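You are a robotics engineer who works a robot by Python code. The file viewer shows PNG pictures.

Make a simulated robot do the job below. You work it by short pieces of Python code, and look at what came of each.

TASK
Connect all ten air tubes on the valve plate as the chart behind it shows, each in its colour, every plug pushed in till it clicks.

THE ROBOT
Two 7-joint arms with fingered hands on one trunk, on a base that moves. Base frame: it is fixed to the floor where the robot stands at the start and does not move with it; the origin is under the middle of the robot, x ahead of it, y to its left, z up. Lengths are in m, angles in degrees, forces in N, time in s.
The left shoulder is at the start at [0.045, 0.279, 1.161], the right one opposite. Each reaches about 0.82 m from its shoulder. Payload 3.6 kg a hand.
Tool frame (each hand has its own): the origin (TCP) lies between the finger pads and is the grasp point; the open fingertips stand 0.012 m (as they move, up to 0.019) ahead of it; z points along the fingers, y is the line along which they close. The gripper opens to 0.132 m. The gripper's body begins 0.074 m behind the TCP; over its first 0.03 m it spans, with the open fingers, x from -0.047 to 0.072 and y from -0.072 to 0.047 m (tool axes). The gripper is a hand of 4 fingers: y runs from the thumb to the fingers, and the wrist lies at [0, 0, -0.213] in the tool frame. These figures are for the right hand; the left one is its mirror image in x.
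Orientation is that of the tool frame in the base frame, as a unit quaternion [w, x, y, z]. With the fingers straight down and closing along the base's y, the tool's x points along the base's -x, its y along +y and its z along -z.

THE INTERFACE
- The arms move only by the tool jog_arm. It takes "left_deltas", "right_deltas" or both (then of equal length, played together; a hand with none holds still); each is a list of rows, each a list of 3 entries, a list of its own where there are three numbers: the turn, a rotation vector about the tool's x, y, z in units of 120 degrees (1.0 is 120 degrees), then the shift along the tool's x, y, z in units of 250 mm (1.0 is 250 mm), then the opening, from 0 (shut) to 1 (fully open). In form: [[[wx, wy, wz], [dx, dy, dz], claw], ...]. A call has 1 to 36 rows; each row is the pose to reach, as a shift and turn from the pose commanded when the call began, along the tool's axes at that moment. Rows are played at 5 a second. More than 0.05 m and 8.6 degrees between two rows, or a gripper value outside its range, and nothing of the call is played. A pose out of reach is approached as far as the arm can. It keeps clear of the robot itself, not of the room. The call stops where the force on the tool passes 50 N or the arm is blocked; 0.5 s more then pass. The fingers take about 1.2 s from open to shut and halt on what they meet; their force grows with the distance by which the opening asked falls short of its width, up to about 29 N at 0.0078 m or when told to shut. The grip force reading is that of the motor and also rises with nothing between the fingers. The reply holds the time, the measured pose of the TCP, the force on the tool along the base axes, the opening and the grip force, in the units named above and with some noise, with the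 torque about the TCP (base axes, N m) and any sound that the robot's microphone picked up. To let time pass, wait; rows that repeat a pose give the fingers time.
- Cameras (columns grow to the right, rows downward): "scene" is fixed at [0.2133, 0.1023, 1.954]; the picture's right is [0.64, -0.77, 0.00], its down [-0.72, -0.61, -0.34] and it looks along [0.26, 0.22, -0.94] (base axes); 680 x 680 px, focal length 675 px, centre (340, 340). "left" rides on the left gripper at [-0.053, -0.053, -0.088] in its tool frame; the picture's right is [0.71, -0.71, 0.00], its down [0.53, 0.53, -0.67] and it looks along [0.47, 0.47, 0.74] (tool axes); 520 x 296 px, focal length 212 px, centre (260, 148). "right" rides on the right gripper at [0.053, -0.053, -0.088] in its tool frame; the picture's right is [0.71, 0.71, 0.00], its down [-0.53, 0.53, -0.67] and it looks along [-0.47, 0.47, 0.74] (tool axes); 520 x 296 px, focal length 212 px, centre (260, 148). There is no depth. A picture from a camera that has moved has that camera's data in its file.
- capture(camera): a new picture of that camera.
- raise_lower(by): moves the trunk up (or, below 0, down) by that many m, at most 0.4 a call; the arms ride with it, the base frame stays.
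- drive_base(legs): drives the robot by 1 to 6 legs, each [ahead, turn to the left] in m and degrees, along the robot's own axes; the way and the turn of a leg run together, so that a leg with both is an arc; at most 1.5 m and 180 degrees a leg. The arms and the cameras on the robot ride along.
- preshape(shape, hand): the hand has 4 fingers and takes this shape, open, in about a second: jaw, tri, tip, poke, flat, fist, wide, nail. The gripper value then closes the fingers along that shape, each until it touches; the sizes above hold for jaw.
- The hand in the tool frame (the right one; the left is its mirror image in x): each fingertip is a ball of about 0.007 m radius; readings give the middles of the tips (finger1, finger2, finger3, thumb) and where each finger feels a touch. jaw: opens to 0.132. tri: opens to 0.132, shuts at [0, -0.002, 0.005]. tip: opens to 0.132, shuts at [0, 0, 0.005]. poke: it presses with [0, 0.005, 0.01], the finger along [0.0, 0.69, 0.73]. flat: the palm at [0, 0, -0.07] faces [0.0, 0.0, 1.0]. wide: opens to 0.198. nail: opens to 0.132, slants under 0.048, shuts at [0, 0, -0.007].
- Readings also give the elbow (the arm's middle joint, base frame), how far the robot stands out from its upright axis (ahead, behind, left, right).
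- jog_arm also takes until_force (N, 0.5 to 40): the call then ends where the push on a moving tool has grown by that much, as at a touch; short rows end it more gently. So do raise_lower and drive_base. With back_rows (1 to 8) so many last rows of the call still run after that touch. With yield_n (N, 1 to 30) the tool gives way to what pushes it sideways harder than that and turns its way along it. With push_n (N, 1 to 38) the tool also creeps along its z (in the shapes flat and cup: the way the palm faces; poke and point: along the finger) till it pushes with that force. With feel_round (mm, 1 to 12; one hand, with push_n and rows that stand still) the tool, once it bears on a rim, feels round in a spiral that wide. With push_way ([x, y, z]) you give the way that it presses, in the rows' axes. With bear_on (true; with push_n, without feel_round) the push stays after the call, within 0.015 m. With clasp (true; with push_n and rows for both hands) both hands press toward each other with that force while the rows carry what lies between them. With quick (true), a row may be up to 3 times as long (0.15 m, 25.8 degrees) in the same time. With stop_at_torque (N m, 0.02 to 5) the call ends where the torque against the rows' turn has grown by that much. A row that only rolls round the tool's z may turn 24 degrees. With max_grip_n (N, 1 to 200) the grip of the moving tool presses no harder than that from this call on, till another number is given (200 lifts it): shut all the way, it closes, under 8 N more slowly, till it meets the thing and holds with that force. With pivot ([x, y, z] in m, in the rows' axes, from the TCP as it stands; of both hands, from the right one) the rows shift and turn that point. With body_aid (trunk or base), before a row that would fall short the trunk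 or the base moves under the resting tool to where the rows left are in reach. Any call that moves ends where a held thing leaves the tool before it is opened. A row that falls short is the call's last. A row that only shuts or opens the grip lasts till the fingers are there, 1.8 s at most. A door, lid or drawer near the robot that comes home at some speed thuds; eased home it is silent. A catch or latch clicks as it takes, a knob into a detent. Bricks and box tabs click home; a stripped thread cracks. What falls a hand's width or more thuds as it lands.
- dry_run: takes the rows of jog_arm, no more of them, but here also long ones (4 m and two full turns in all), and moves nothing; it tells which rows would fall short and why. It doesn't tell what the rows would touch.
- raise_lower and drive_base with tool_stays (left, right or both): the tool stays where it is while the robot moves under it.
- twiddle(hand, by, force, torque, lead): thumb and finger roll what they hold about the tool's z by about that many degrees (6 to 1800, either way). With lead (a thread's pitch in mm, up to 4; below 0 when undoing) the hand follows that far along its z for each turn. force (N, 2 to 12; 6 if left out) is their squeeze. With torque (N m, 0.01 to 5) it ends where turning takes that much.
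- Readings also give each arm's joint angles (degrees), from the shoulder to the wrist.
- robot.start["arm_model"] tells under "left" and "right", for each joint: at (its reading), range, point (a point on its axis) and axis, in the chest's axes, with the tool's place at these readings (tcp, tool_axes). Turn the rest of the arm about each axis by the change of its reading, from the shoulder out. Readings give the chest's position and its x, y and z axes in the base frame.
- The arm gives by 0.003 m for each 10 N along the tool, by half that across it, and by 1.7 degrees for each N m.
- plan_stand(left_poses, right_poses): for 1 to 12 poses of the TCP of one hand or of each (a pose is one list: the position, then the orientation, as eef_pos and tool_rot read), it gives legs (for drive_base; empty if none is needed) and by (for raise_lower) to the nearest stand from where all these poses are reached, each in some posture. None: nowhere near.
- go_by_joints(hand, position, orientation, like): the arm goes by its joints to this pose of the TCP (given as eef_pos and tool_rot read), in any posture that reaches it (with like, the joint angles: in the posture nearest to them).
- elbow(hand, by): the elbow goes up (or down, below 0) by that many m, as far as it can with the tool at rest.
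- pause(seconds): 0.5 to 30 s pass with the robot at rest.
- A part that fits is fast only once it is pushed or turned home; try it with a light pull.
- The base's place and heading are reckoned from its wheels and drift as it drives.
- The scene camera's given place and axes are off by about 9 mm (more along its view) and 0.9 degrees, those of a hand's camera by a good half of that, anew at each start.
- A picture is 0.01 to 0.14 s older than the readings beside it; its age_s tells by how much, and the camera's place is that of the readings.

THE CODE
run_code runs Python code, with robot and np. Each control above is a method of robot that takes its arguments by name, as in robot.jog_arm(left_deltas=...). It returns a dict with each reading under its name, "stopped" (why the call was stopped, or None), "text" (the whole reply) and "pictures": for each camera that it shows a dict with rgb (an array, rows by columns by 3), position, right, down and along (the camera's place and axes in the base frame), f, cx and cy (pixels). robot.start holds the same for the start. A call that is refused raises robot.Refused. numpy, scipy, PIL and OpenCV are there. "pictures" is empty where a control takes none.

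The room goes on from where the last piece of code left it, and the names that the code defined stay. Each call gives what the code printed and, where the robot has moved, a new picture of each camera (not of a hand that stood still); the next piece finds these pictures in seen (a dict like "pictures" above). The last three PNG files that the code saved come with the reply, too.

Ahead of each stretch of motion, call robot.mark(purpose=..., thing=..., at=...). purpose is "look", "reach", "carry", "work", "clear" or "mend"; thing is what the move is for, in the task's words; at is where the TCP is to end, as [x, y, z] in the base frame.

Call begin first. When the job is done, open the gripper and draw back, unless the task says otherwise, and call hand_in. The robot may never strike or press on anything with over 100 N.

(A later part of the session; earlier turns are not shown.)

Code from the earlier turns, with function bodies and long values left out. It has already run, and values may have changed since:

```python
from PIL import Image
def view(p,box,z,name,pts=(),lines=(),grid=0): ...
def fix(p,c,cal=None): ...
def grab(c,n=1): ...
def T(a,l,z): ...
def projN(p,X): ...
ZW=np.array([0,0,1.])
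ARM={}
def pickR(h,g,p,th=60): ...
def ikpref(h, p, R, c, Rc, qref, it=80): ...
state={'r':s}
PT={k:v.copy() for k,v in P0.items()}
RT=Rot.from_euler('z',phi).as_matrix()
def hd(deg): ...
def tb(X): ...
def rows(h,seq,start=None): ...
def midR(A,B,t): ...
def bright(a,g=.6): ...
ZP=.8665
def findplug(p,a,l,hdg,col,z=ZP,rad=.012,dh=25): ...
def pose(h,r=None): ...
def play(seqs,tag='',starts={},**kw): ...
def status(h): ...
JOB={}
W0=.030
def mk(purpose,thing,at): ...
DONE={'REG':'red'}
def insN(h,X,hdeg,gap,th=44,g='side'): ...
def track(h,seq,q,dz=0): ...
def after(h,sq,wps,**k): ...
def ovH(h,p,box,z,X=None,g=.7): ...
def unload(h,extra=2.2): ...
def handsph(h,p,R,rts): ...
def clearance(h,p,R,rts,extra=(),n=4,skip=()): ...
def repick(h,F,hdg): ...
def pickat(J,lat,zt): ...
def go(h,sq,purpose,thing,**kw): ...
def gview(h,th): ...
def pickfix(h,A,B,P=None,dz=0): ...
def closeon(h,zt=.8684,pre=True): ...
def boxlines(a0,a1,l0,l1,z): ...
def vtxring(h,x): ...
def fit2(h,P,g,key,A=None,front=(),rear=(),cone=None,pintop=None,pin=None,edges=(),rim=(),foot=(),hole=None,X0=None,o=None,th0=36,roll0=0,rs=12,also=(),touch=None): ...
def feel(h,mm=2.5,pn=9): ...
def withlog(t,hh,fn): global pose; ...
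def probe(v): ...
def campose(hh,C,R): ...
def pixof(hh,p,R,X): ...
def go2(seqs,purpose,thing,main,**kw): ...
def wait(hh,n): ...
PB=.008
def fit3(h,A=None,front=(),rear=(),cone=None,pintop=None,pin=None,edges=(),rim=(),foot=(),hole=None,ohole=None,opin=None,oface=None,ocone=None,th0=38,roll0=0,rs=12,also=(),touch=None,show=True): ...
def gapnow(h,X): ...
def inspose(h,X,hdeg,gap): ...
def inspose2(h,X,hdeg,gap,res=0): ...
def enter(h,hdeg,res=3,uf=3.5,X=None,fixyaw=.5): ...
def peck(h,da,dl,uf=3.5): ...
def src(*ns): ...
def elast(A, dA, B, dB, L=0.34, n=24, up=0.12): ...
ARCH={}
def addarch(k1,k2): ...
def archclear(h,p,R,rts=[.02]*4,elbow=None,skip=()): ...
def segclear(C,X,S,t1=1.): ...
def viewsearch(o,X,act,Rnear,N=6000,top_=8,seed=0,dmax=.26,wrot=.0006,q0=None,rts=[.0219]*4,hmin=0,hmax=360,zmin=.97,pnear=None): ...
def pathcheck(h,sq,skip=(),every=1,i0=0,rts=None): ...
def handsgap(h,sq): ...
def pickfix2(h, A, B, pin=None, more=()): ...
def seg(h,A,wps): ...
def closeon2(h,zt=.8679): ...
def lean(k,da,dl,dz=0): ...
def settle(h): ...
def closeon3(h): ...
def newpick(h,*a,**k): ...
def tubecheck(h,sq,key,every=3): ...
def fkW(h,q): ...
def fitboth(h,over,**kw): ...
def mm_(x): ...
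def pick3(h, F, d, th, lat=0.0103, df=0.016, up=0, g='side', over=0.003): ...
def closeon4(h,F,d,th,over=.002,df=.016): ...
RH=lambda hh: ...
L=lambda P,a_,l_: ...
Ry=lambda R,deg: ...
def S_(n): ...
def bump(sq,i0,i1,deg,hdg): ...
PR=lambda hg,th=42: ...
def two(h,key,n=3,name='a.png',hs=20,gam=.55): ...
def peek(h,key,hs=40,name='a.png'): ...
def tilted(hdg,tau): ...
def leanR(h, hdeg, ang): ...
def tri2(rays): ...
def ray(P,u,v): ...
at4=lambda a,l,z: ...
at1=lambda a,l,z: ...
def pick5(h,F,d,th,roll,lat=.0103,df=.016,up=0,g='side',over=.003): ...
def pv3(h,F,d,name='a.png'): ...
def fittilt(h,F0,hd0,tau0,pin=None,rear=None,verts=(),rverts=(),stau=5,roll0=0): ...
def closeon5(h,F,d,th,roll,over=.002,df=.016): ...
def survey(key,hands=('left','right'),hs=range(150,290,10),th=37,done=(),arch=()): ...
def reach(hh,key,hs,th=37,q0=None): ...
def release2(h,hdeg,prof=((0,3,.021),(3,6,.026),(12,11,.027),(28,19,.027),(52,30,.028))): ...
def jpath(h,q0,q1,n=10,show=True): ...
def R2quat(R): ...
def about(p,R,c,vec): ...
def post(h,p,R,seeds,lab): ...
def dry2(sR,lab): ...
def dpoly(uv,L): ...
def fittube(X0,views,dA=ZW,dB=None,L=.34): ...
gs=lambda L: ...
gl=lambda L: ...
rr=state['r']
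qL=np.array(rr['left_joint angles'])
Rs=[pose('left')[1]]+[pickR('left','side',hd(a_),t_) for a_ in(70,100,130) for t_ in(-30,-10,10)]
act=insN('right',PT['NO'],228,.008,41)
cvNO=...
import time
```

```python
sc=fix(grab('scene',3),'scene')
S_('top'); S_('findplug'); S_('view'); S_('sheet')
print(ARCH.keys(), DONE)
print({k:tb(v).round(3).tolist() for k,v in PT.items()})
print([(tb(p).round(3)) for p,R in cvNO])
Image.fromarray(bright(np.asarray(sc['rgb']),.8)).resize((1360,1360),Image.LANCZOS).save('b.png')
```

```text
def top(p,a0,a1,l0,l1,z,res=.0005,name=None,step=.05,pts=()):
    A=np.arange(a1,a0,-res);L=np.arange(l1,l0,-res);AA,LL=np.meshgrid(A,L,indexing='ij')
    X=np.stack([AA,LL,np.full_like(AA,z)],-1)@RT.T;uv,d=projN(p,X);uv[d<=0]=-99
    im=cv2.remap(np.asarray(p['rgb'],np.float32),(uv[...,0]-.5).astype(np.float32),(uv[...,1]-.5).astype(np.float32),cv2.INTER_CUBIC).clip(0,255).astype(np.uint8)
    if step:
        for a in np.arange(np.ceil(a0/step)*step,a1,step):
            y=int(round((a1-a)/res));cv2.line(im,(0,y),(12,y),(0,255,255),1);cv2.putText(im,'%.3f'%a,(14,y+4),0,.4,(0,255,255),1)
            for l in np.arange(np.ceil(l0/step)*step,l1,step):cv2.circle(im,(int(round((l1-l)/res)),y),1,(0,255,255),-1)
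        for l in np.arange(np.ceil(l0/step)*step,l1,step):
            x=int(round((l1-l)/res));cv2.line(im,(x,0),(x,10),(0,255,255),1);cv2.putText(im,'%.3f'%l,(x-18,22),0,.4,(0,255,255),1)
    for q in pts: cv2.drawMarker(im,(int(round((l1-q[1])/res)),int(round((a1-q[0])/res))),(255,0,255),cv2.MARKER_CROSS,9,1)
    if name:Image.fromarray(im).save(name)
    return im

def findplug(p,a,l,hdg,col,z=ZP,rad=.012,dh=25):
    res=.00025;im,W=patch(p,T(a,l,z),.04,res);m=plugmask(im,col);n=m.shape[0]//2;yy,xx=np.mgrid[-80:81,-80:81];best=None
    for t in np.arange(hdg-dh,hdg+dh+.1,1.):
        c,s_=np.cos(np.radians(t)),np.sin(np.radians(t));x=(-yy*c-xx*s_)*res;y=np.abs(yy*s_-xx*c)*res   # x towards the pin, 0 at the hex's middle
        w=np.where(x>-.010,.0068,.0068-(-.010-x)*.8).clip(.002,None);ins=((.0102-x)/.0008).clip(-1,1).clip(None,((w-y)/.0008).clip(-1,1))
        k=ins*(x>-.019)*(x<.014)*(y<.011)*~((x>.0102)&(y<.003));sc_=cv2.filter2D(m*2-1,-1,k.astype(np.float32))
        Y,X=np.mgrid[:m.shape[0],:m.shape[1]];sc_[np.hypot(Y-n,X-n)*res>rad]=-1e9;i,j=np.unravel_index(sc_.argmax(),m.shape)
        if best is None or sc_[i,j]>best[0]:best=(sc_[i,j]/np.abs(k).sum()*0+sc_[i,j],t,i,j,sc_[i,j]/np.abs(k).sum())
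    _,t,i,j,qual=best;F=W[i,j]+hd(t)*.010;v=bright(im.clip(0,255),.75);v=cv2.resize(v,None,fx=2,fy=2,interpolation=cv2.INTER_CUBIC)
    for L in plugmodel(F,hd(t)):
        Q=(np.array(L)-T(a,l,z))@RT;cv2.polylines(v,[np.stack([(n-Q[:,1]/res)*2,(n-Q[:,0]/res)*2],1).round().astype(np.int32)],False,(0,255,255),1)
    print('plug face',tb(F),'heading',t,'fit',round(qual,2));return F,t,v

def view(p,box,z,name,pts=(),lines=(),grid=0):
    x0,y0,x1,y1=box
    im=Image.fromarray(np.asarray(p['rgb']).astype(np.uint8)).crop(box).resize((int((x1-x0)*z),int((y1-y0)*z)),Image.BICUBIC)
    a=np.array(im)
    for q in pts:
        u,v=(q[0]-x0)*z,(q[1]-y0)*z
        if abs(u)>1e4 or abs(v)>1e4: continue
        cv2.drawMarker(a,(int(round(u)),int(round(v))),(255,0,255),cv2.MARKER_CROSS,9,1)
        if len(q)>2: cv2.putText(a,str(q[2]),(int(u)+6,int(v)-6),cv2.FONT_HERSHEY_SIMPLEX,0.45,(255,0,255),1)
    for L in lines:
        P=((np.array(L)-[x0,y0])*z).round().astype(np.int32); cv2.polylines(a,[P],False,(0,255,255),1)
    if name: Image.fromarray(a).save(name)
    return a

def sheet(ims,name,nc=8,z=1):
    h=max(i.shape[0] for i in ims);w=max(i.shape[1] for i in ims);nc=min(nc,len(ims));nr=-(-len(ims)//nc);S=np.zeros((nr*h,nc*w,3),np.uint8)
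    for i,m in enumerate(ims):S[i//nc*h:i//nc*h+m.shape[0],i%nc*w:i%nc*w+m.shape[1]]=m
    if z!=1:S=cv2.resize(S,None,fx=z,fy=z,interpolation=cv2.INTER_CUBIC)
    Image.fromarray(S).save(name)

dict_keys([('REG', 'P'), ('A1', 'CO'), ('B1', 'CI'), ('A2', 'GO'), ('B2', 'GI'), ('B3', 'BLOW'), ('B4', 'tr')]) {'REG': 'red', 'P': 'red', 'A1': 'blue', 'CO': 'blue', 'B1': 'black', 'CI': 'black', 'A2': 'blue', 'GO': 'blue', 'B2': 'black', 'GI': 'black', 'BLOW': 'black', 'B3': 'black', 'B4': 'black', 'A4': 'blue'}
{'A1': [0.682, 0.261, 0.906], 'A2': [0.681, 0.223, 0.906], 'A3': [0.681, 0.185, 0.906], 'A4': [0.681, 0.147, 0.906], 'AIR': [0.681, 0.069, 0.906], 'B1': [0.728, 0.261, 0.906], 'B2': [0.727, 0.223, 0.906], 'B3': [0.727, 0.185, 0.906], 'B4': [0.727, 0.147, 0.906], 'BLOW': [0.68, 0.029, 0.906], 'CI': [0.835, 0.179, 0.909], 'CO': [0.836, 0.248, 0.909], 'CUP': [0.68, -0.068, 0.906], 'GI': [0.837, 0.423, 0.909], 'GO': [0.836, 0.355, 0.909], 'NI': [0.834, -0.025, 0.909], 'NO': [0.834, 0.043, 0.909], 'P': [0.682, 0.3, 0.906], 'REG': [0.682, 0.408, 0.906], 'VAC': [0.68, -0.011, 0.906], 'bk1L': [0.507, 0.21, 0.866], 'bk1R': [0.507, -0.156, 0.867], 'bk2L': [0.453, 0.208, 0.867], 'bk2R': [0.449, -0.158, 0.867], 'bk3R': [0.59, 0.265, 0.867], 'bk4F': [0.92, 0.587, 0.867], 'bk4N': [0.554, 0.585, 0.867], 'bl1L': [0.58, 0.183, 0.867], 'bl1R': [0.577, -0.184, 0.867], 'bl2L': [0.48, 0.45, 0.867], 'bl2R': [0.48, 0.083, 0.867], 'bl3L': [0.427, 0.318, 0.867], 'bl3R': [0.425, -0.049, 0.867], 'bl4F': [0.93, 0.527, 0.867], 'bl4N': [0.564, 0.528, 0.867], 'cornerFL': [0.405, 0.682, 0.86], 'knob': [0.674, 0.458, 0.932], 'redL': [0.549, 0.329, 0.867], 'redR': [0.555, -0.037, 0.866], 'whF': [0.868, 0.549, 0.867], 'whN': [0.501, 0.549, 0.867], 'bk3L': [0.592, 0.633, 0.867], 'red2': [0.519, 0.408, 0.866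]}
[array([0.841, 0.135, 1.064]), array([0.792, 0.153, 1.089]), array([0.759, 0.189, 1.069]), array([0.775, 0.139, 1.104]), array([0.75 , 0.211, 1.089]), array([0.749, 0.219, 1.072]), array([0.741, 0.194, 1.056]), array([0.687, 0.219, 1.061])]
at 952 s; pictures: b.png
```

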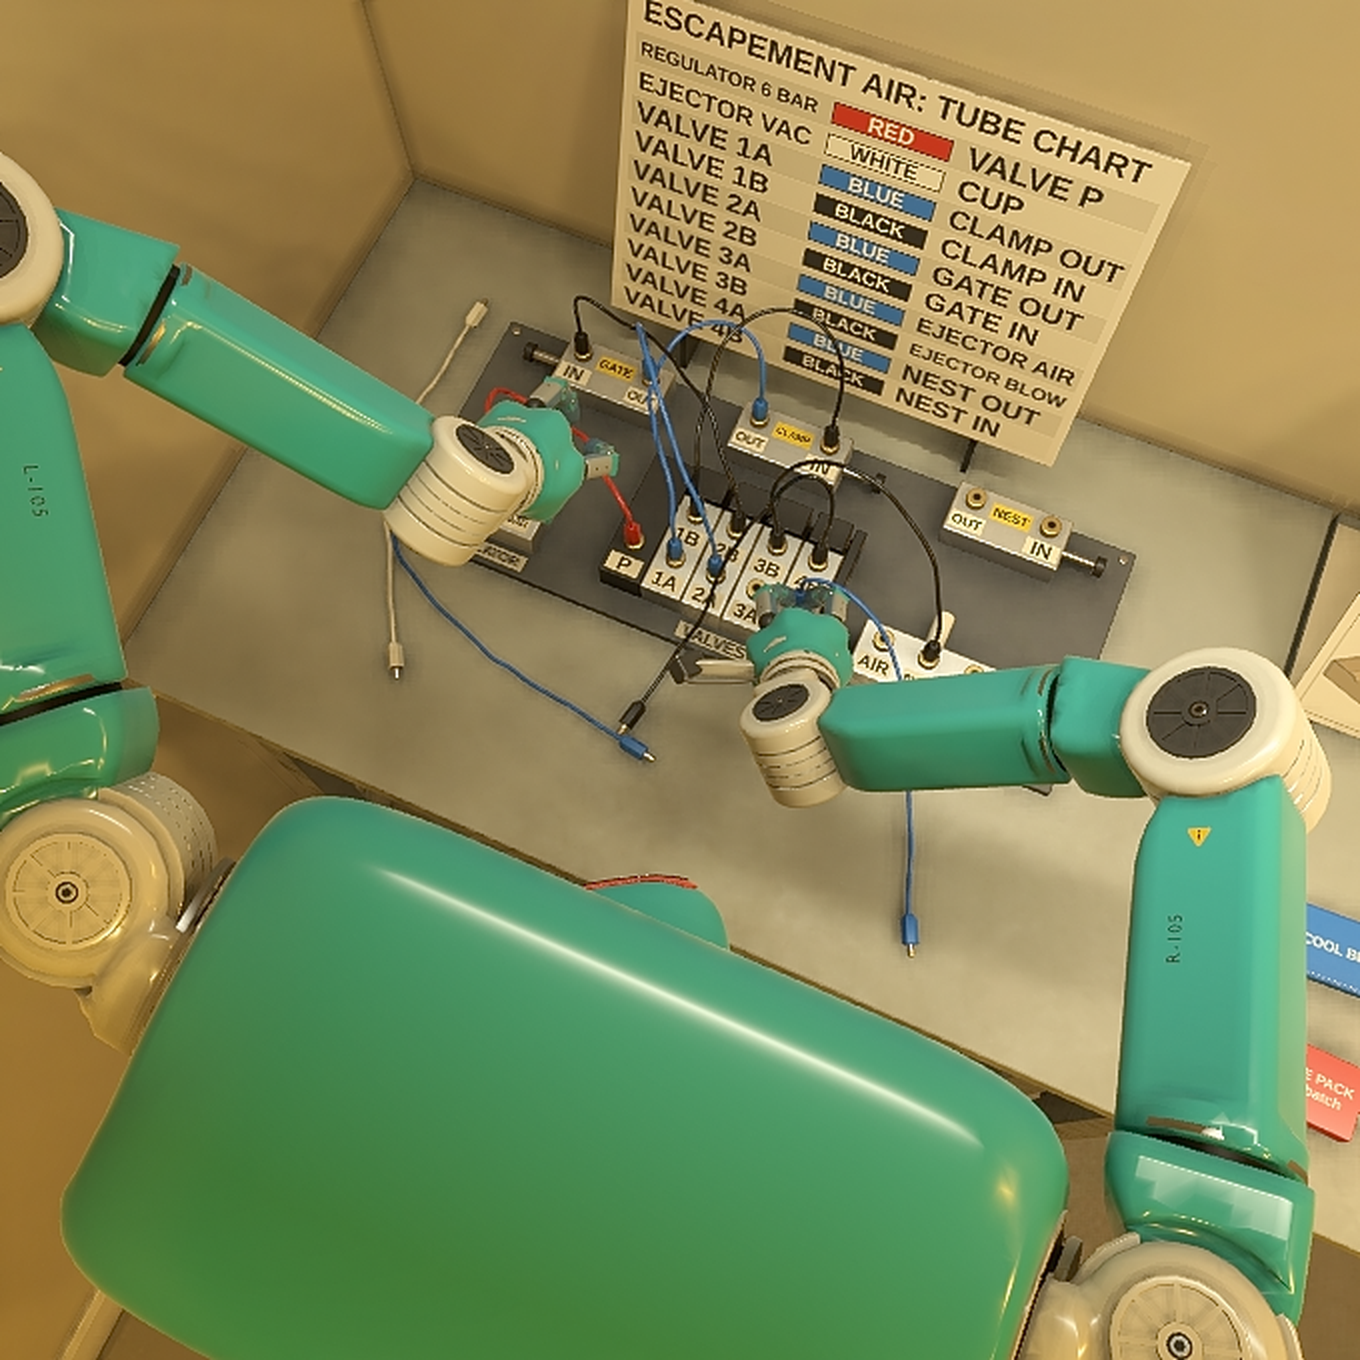

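```python
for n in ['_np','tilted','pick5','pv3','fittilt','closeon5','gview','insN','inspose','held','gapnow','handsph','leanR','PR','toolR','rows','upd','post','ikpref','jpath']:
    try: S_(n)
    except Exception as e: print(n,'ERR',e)
F,hg,v=findplug(sc,.4595,-.0425,202,'blue')
Image.fromarray(v).save('a.png')
```

```text
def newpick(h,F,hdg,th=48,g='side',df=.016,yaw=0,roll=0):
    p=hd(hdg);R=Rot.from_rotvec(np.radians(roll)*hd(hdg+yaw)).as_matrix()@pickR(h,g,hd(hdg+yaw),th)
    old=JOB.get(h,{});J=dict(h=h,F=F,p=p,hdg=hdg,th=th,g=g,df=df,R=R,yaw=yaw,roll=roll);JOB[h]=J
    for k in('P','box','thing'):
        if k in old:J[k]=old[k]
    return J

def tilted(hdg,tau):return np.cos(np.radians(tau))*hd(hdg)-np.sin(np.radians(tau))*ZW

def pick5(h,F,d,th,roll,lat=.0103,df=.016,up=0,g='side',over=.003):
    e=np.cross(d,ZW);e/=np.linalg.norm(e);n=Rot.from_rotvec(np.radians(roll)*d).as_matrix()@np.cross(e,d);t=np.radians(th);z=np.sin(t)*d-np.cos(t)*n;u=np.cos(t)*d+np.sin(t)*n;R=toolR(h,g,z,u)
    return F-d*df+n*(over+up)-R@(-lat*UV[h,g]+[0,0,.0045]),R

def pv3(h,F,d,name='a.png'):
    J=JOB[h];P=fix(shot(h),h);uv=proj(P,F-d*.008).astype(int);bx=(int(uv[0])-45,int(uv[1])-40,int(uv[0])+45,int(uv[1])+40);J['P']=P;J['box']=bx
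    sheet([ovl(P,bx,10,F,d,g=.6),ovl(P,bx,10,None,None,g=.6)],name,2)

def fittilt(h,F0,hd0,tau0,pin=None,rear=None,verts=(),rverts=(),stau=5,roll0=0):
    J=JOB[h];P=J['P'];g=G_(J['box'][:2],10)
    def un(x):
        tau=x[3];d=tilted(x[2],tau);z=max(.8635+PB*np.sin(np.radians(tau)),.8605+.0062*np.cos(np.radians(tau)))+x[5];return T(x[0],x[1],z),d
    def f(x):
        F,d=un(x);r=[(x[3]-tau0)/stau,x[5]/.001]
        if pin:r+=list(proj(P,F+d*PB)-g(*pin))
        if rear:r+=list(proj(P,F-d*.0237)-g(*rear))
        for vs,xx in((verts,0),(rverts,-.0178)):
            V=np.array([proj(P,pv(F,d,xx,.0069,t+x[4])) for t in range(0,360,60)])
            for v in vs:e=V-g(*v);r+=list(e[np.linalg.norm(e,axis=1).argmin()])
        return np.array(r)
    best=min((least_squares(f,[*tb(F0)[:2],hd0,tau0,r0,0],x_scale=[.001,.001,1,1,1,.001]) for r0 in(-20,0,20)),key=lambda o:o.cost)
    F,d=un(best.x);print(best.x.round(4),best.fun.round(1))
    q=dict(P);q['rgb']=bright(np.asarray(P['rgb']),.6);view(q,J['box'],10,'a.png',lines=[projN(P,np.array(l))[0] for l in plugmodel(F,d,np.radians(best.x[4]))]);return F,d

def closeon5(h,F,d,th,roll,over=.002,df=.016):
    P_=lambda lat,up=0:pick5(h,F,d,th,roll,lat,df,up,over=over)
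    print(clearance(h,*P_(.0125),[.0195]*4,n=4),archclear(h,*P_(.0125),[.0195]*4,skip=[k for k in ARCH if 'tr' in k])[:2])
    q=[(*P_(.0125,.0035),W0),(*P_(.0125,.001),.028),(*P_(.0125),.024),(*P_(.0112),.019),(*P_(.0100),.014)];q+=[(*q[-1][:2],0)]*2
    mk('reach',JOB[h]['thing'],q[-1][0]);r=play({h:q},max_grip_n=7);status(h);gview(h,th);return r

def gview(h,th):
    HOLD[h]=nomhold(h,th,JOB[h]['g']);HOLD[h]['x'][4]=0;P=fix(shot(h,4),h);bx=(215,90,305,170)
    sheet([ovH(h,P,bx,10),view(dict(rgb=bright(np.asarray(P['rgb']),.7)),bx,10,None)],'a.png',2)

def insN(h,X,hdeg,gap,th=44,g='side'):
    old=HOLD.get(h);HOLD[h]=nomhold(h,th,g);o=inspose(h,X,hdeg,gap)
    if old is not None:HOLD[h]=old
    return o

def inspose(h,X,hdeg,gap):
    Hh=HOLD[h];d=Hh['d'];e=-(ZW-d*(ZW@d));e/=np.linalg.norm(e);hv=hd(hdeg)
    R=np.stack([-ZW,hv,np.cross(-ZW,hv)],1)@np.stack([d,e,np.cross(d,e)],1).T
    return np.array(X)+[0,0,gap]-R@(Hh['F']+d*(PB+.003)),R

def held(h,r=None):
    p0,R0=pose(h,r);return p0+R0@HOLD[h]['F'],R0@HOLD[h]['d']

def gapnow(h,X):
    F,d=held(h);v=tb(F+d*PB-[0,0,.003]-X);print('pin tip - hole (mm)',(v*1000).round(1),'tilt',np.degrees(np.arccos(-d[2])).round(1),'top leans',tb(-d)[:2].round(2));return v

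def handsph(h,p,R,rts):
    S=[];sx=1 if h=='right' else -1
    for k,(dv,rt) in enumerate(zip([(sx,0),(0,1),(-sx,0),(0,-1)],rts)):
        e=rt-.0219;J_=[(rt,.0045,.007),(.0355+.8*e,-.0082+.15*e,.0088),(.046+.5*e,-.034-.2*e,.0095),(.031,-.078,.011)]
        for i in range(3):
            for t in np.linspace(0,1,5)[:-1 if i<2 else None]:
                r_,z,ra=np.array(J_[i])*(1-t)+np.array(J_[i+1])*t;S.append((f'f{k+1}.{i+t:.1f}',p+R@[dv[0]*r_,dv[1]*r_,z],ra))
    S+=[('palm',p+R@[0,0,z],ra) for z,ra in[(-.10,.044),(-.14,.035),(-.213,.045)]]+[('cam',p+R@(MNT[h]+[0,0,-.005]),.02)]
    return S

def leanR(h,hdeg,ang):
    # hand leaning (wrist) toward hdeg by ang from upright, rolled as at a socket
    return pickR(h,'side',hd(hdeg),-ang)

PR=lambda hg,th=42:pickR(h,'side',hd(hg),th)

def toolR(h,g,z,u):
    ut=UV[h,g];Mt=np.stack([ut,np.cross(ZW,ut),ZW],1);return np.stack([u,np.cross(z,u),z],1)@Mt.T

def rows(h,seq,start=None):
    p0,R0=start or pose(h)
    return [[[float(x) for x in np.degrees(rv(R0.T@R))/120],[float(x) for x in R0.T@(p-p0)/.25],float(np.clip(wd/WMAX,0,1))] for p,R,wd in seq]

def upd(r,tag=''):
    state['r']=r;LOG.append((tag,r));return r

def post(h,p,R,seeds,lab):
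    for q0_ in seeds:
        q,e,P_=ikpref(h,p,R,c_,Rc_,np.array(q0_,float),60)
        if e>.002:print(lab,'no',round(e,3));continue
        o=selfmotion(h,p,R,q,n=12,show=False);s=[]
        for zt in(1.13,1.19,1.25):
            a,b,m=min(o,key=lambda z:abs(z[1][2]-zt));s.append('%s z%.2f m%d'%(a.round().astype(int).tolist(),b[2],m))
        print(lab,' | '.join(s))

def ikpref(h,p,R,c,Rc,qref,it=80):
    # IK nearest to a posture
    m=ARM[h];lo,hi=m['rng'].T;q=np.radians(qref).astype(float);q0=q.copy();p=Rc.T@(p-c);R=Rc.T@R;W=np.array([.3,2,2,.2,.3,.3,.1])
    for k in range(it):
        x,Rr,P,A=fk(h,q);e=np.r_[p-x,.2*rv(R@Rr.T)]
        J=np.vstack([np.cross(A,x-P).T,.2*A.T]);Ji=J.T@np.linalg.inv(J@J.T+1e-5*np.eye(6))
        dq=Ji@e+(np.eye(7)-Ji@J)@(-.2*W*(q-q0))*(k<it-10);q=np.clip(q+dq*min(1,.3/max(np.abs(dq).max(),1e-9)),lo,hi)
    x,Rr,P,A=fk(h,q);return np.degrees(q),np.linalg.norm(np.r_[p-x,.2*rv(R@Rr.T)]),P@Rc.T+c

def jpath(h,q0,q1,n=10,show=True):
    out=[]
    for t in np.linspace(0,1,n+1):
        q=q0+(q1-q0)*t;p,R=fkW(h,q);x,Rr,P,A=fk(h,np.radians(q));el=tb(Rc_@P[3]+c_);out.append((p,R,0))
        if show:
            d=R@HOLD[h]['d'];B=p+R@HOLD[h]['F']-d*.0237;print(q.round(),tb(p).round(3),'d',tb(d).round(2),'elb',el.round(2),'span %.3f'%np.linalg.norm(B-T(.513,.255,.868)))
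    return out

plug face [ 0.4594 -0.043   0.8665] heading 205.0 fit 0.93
at 952 s; pictures: a.png
```

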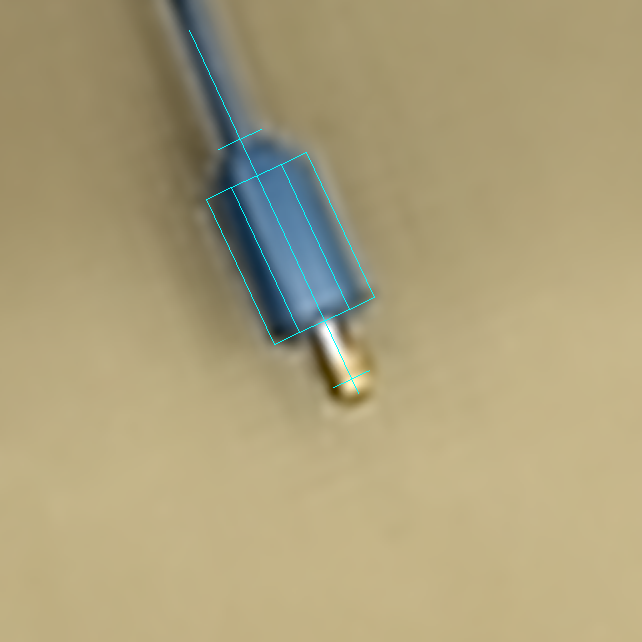

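```python
h='right'
r=state['r'];c_=np.array(r['chest position']);Rc_=np.array(r['chest axes']).T
Fb=T(.4594,-.043,.8635+PB*np.sin(np.radians(7)));Fb[2]=max(Fb[2],.8667);db=tilted(204,7)
ARCH['A4','tr']=elast(PT['A4']+[0,0,.0237],ZW,Fb-db*.0237,-db)
print((ARCH['A4','tr']@RT).round(3)[::2])
view(dict(rgb=bright(np.asarray(sc['rgb']),.8)),(300,240,540,500),4,'a.png',lines=[projN(sc,ARCH['A4','tr'])[0]])
ph,Rh=pick5(h,Fb,db,44,0,.0125,up=.010,over=.002)
p0,R0=pose(h)
print(tb(ph), tb(Rh[:,2]))
for hg in (204,):
    post(h,ph,Rh,[r['right_joint angles'],[60,30,-100,95,-93,85,-66]],'pick')
sq0=release2(h,190)
wps=[(T(.57,.125,.985),midR(R0,Rh,.12),.028),(T(.49,.08,.995),midR(R0,Rh,.45),.028),(T(.45,-.015,.96),midR(R0,Rh,.85),W0),(ph+[0,0,.025],Rh,W0),(ph,Rh,W0)]
sqR=after(h,sq0,wps)
Q,E,EL,M=track(h,sqR,np.array(r['right_joint angles']))
for i in range(0,len(sqR),2):print(i,tb(sqR[i][0]).round(3),Q[i].round(),E[i].round(4),EL[i].round(2),archclear(h,*sqR[i][:2],[.021]*4,T(*EL[i]))[:2])
pathcheck(h,sqR,skip=('A4',),i0=3)
```

```text
[[ 0.681  0.147  0.93 ]
 [ 0.675  0.14   0.956]
 [ 0.663  0.124  0.977]
 [ 0.647  0.104  0.987]
 [ 0.629  0.082  0.987]
 [ 0.611  0.061  0.98 ]
 [ 0.594  0.043  0.966]
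 [ 0.578  0.027  0.949]
 [ 0.562  0.014  0.93 ]
 [ 0.545  0.001  0.911]
 [ 0.526 -0.01   0.893]
 [ 0.505 -0.022  0.879]
 [ 0.481 -0.033  0.87 ]]
[ 0.4659 -0.0401  0.8917] [-0.5498 -0.2448 -0.7986]
pick [54, 27, -77, 93, -92, 103, -81] z1.12 m12 | [69, 28, -95, 94, -78, 86, -82] z1.19 m28 | [83, 24, -113, 93, -63, 71, -88] z1.25 m33
pick [56, 27, -78, 93, -91, 102, -81] z1.13 m13 | [67, 28, -92, 94, -80, 89, -82] z1.18 m25 | [84, 24, -114, 93, -62, 70, -88] z1.26 m32
0 [0.668 0.142 0.926] [  85.   12. -111.   95. -158.   65.  -20.] 0.0 [ 0.55 -0.14  1.24] [('A4-tr', -9, 'f2.2.5'), ('B4-tr', 35, 'f2.0.0')]
2 [0.656 0.139 0.934] [  88.   11. -113.   99. -157.   66.  -17.] 0.0 [ 0.55 -0.13  1.26] [('A4-tr', -9, 'f2.2.2'), ('B4-tr', 45, 'f1.1.0')]
4 [0.617 0.133 0.953] [  93.   11. -114.  108. -155.   73.  -10.] 0.0 [ 0.55 -0.12  1.28] [('A4-tr', 6, 'f2.1.5'), ('B4-tr', 78, 'f1.1.0')]
6 [0.57  0.124 0.983] [ 103.   12. -112.  117. -139.   68.  -10.] 0.0 [ 0.55 -0.11  1.34] [('A4-tr', 37, 'f2.1.0'), ('B3-BLOW', 111, 'f2.1.0')]
8 [0.525 0.1   0.991] [ 109.   16. -110.  121. -120.   58.  -18.] 0.0 [ 0.54 -0.12  1.38] [('A4-tr', 59, 'f2.1.0'), ('B3-BLOW', 136, 'f2.1.0')]
10 [0.486 0.071 0.992] [ 110.   20. -109.  122.  -99.   52.  -33.] 0.0 [ 0.54 -0.14  1.39] [('A4-tr', 75, 'f2.1.0'), ('B3-BLOW', 160, 'f2.1.8')]
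12 [0.468 0.028 0.976] [ 104.   25. -111.  119.  -82.   53.  -54.] 0.0 [ 0.55 -0.17  1.37] [('A4-tr', 69, 'f2.1.0'), ('B3-BLOW', 163, 'f2.2.0')]
14 [ 0.453 -0.014  0.958] [  97.   28. -112.  113.  -69.   60.  -71.] 0.0 [ 0.55 -0.2   1.33] [('A4-tr', 65, 'f2.1.0'), ('B3-BLOW', 166, 'palm')]
16 [ 0.464 -0.036  0.921] [  88.   26. -113.   99.  -62.   69.  -85.] 0.0 [ 0.56 -0.21  1.28] [('A4-tr', 32, 'f2.0.0'), ('B3-BLOW', 109, 'palm')]
18 [ 0.466 -0.04   0.892] [  83.   24. -113.   93.  -63.   71.  -88.] 0.0 [ 0.55 -0.2   1.25] [('A4-tr', 10, 'f2.0.0'), ('B3-BLOW', 86, 'palm')]
right 19 rows; err 0.0000 margin 6 elbow l -0.21..-0.11 [(-9, 'A4-tr', 'f2.1.8', 3), (11.2, 'table', 'f1.0.0', 18), (23.9, 'valve', 'f3.0.0', 3), (31.0, 'ejector', 'f3.1.0', 3), (50.0, 'A3', 'f1.0.0', 3), (57, 'B4-tr', 'f1.1.0', 3)]
at 952 s; pictures: a.png
```

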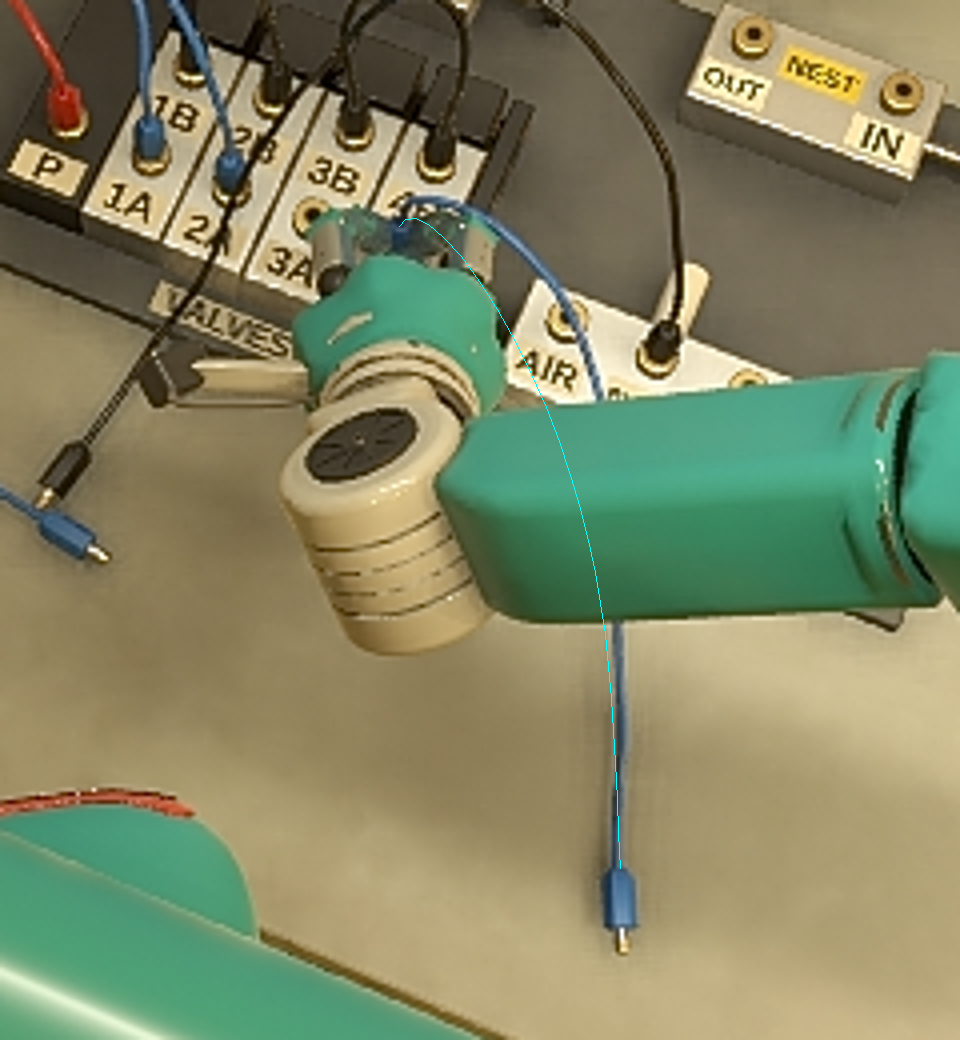

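```python
Fk,hk,v=findplug(sc,.537,.244,167,'black');Image.fromarray(v).save('a.png')
oldA=dict(ARCH);ARCH.pop(('A4','tr'));addarch('A4','NO')
h='right'
for dz in (0,-.05,-.10,-.14):
  for th in (30,36,40,44):
    for roll in (0,-12,12):
        p,R=pick5(h,Fk,tilted(hk,0),th,roll,.0125)
        q,e,P_=ikpref(h,p,R,c_+[0,0,dz],Rc_,np.array([80,10,-100,60,-90,85,-50.]),80)
        if e<.003:
            lo,hi=np.degrees(ARM[h]['rng'].T)
            print(dz,th,roll,'e %.4f'%e,q.round(),'m',np.minimum(q-lo,hi-q).min().round(),'elb',tb(P_[3]).round(2),archclear(h,p,R,[.021]*4,P_[3],skip=[('B4','tr')])[:2],clearance(h,p,R,[.021]*4,n=2))
ARCH.clear();ARCH.update(oldA)
print(r['stands out'], r['chest position'], r['chest axes'])
```

```text
plug face [0.5359 0.244  0.8665] heading 170.0 fit 0.7
0 30 -12 e 0.0000 [ 75. -10. -93.  37. -59.  69. -79.] m 13.0 elb [ 0.5  -0.04  1.18] [('A4-NO', 43, 'palm'), ('A2-GO', 50, 'palm')] [('table', -2.3, 'f2.0.0'), ('plate', 32.7, 'f1.2.0')]
-0.05 30 0 e 0.0000 [ 84. -19. -93.  23. -56.  84. -74.] m 4.0 elb [0.48 0.01 1.16] [('A2-GO', 37, 'palm'), ('A1-CO', 45, 'palm')] [('table', 0.8, 'f1.0.0'), ('plate', 27.6, 'f1.2.0')]
-0.05 30 -12 e 0.0000 [ 81.  -4. -92.  49. -57.  68. -71.] m 19.0 elb [ 0.52 -0.06  1.16] [('A4-NO', 43, 'palm'), ('A2-GO', 50, 'palm')] [('table', -2.3, 'f2.0.0'), ('plate', 32.7, 'f1.2.0')]
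-0.05 36 -12 e 0.0000 [ 80.  -8. -92.  38. -51.  75. -80.] m 15.0 elb [ 0.51 -0.04  1.15] [('A4-NO', 24, 'palm'), ('A2-GO', 39, 'palm')] [('table', -2.5, 'f2.0.0'), ('plate', 28.3, 'f1.2.0')]
-0.05 40 -12 e 0.0000 [ 79. -13. -92.  25. -47.  82. -86.] m 10.0 elb [ 0.49 -0.02  1.14] [('A4-NO', 14, 'palm'), ('B3-BLOW', 28, 'palm')] [('table', -3.0, 'f2.1.0'), ('plate', 25.5, 'f1.2.0')]
-0.1 30 0 e 0.0000 [ 90. -11. -92.  38. -53.  83. -66.] m 12.0 elb [ 0.5  -0.01  1.14] [('A2-GO', 37, 'palm'), ('A1-CO', 45, 'palm')] [('table', 0.8, 'f1.0.0'), ('plate', 27.6, 'f1.2.0')]
-0.1 30 -12 e 0.0000 [ 87.   0. -91.  57. -54.  68. -67.] m 23.0 elb [ 0.53 -0.07  1.15] [('A4-NO', 43, 'palm'), ('A2-GO', 50, 'palm')] [('table', -2.3, 'f2.0.0'), ('plate', 32.7, 'f1.2.0')]
-0.1 36 0 e 0.0000 [ 88. -17. -92.  21. -48.  91. -75.] m 6.0 elb [0.48 0.01 1.13] [('A2-GO', 18, 'palm'), ('A1-CO', 33, 'palm')] [('table', 0.6, 'f1.0.0'), ('plate', 23.5, 'f1.2.0')]
-0.1 36 -12 e 0.0000 [ 86.  -3. -90.  48. -48.  74. -74.] m 20.0 elb [ 0.53 -0.06  1.14] [('A4-NO', 24, 'palm'), ('A2-GO', 39, 'palm')] [('table', -2.5, 'f2.0.0'), ('plate', 28.3, 'f1.2.0')]
-0.1 40 -12 e 0.0000 [ 85.  -5. -91.  41. -44.  79. -78.] m 18.0 elb [ 0.52 -0.05  1.13] [('A4-NO', 14, 'palm'), ('B3-BLOW', 28, 'palm')] [('table', -3.0, 'f2.1.0'), ('plate', 25.5, 'f1.2.0')]
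-0.1 44 -12 e 0.0000 [ 84. -10. -91.  30. -41.  86. -83.] m 13.0 elb [ 0.51 -0.03  1.12] [('A4-NO', 5, 'palm'), ('B3-BLOW', 15, 'palm')] [('table', -4.2, 'f2.1.0'), ('valve', 19.4, 'palm')]
-0.14 30 0 e 0.0000 [ 95.  -7. -91.  44. -49.  83. -63.] m 16.0 elb [ 0.51 -0.02  1.13] [('A2-GO', 37, 'palm'), ('A1-CO', 45, 'palm')] [('table', 0.8, 'f1.0.0'), ('plate', 27.6, 'f1.2.0')]
-0.14 30 -12 e 0.0000 [ 92.   3. -90.  61. -51.  69. -65.] m 26.0 elb [ 0.54 -0.08  1.14] [('A4-NO', 43, 'palm'), ('A2-GO', 50, 'palm')] [('table', -2.3, 'f2.0.0'), ('plate', 32.7, 'f1.2.0')]
-0.14 36 0 e 0.0000 [ 93. -11. -91.  33. -45.  89. -69.] m 12.0 elb [ 0.5  -0.01  1.12] [('A2-GO', 18, 'palm'), ('A1-CO', 33, 'palm')] [('table', 0.6, 'f1.0.0'), ('plate', 23.5, 'f1.2.0')]
-0.14 36 -12 e 0.0000 [ 90.   1. -90.  53. -45.  75. -71.] m 24.0 elb [ 0.53 -0.07  1.12] [('A4-NO', 24, 'palm'), ('A2-GO', 39, 'palm')] [('table', -2.5, 'f2.0.0'), ('plate', 28.3, 'f1.2.0')]
-0.14 40 0 e 0.0000 [ 92. -17. -92.  20. -42.  96. -75.] m 6.0 elb [0.49 0.01 1.1 ] [('A2-GO', 6, 'palm'), ('A1-CO', 27, 'palm')] [('table', 0.5, 'f1.0.0'), ('plate', 20.8, 'f1.2.0')]
-0.14 40 -12 e 0.0000 [ 89.  -2. -90.  47. -41.  79. -75.] m 21.0 elb [ 0.53 -0.06  1.12] [('A4-NO', 14, 'palm'), ('B3-BLOW', 28, 'palm')] [('table', -3.0, 'f2.1.0'), ('plate', 25.5, 'f1.2.0')]
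-0.14 44 -12 e 0.0000 [ 88.  -5. -90.  39. -38.  84. -79.] m 18.0 elb [ 0.52 -0.04  1.11] [('A4-NO', 3, 'forearm'), ('B3-BLOW', 15, 'palm')] [('table', -4.2, 'f2.1.0'), ('valve', 19.4, 'palm')]
[0.497, 0.258, 0.531, 0.347] [0.1662, 0.1535, 1.2774] [[0.9551, 0.2962, -0.0053], [-0.2962, 0.9551, -0.0003], [0.0049, 0.0018, 1.0]]
at 952 s; pictures: a.png
```

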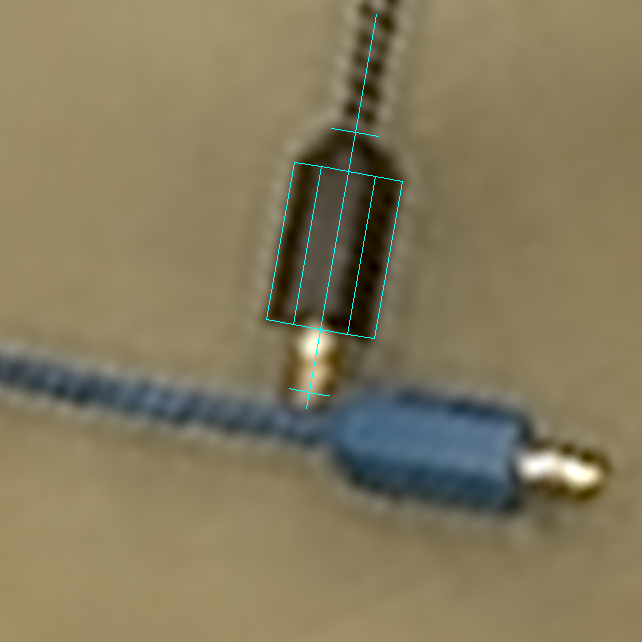

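```python
h='right'
JOB[h]=dict(h=h,g='side',thing='blue tube, free plug for NEST OUT',th=44,ztouch=JOB[h].get('ztouch'))
print(JOB[h])
Q,E,EL,M=track(h,sqR,np.array(state['r'][h+'_joint angles']))
t_=robot.dry_run(right_deltas=rows(h,sqR))['text'];print(t_[:200])
if 'every row' in t_:
    mk('reach',JOB[h]['thing'],sqR[-1][0]);r=play({h:sqR},max_grip_n=7);status(h)
    pv3(h,Fb,db)
```

```text
{'h': 'right', 'g': 'side', 'thing': 'blue tube, free plug for NEST OUT', 'th': 44, 'ztouch': np.float64(0.8667846102391803)}
every row is in reach
right fingertips at the last pose, as now bent (base frame): [[0.453, 0.108, 0.883], [0.464, 0.094, 0.884], [0.456, 0.099, 0.894], [0.449, 0.099, 0.894]]
t958.4 right tcp [ 0.4645 -0.041   0.891 ] F [ 0.9 -0.4  1.2] w 0.0303 g 0.1 q [  74   27 -101   94  -73   81  -84] elb [ 0.54 -0.23  1.21] left extent 0.628
   tips [[21.9, -0.4, 4.4], [0.1, 20.4, 5.3], [-21.5, -0.5, 5.3], [-0.6, -20.9, 4.7]] z [878.3 878.  896.3 896.6] touch []
at 958 s; pictures: scene, right, a.png
```

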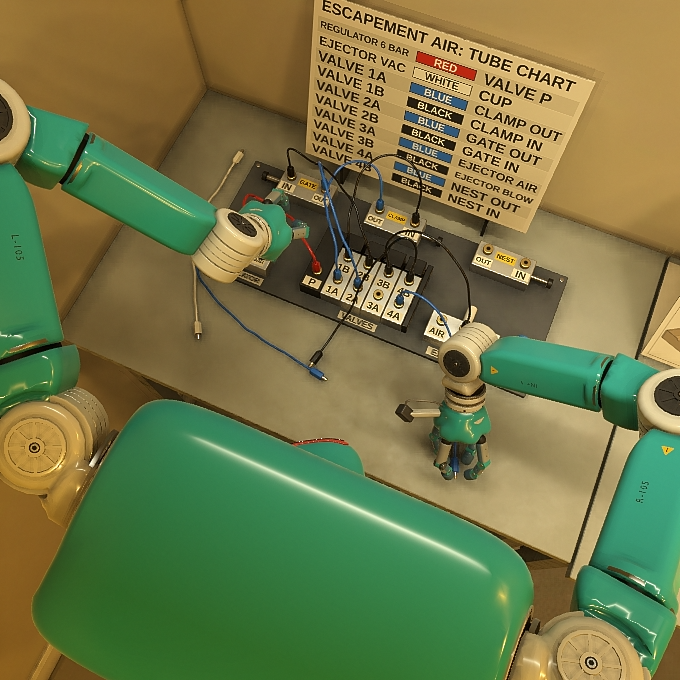

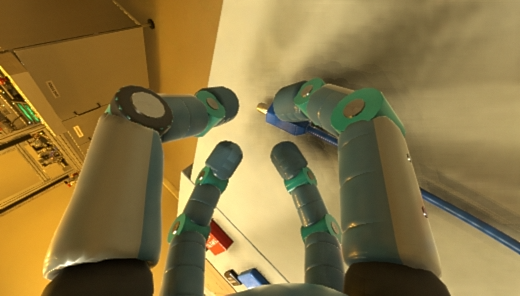

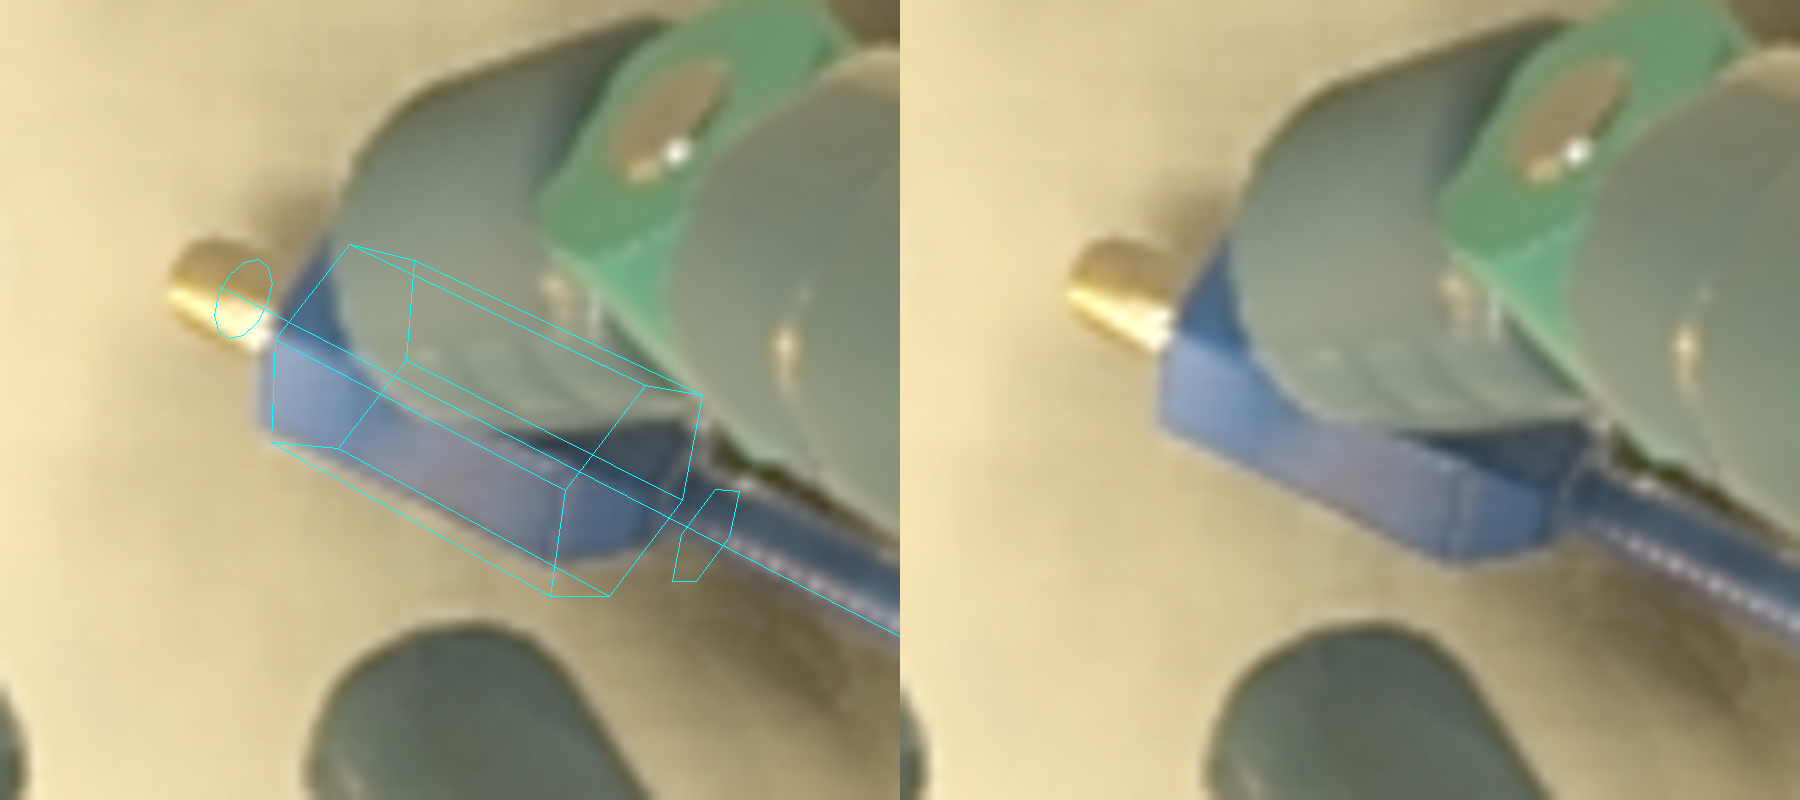

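```python
F2,d2=fittilt(h,Fb,204,3,pin=(182,272),verts=[(262,428),(268,335)],rverts=[(552,567),(560,465)],stau=5)
print(tb(F2),tb(d2))
```

```text
[  0.4574  -0.0435 195.4536  -5.265   -3.3228   0.0004] [-1.7  0.4  1.5  0.7 -1.2  0.1  0.3 -0.6 -0.  -0.6 -0.3  0.4]
[ 0.4574 -0.0435  0.867 ] [-0.9598 -0.2653  0.0918]
at 958 s; pictures: a.png
```

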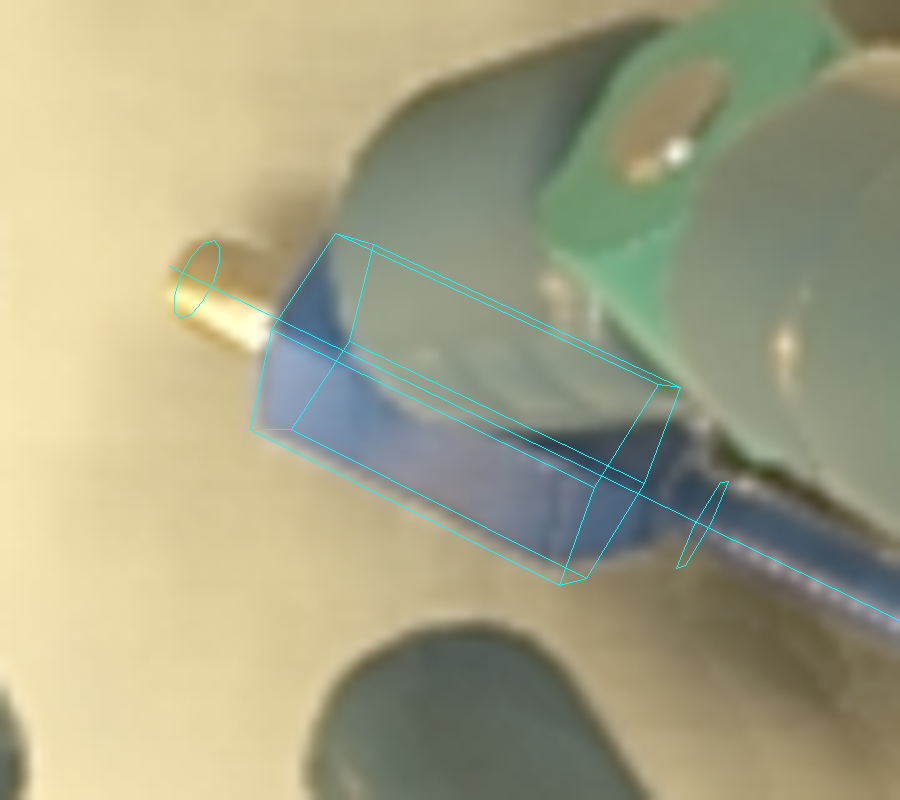

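```python
J=newpick(h,T(.4577,-.0433,ZP),202,44);print(J.keys())
F,hg=pickfix(h,(562,567),(262,428));print(tb(F),hg)
J=repick(h,F,(hg+202)/2)
settle(h)
```

```text
dict_keys(['h', 'F', 'p', 'hdg', 'th', 'g', 'df', 'R', 'yaw', 'roll', 'P', 'box', 'thing', 'ztouch'])
axial -0.5 far -0.2 yaw 0.0 [-0.3 -0.1  0.3  0.   0. ]
[ 0.4581 -0.0429  0.8665] 202.00364435342465
  >> stopped in row 7 (right hand): the force on the tool changed by as much as was asked; the commanded pose now lies on the row's line, as far along as the tool got
t960.4 right tcp [ 0.4678 -0.0379  0.8811] F [0.6 0.8 1.6] w 0.0295 g 0.1 q [  72   24 -101   84  -68   86  -88] elb [ 0.54 -0.22  1.19] left extent 0.628
   tips [[20.5, 0.0, 5.5], [0.1, 20.4, 5.3], [-21.5, -0.5, 5.3], [-0.6, -20.9, 4.7]] z [867.1 867.3 888.  888.3] touch [[25, 3, 9], [4, 26, 9], None, None]
tip z at touch 0.8671
at 960 s; pictures: scene, right, a.png
```

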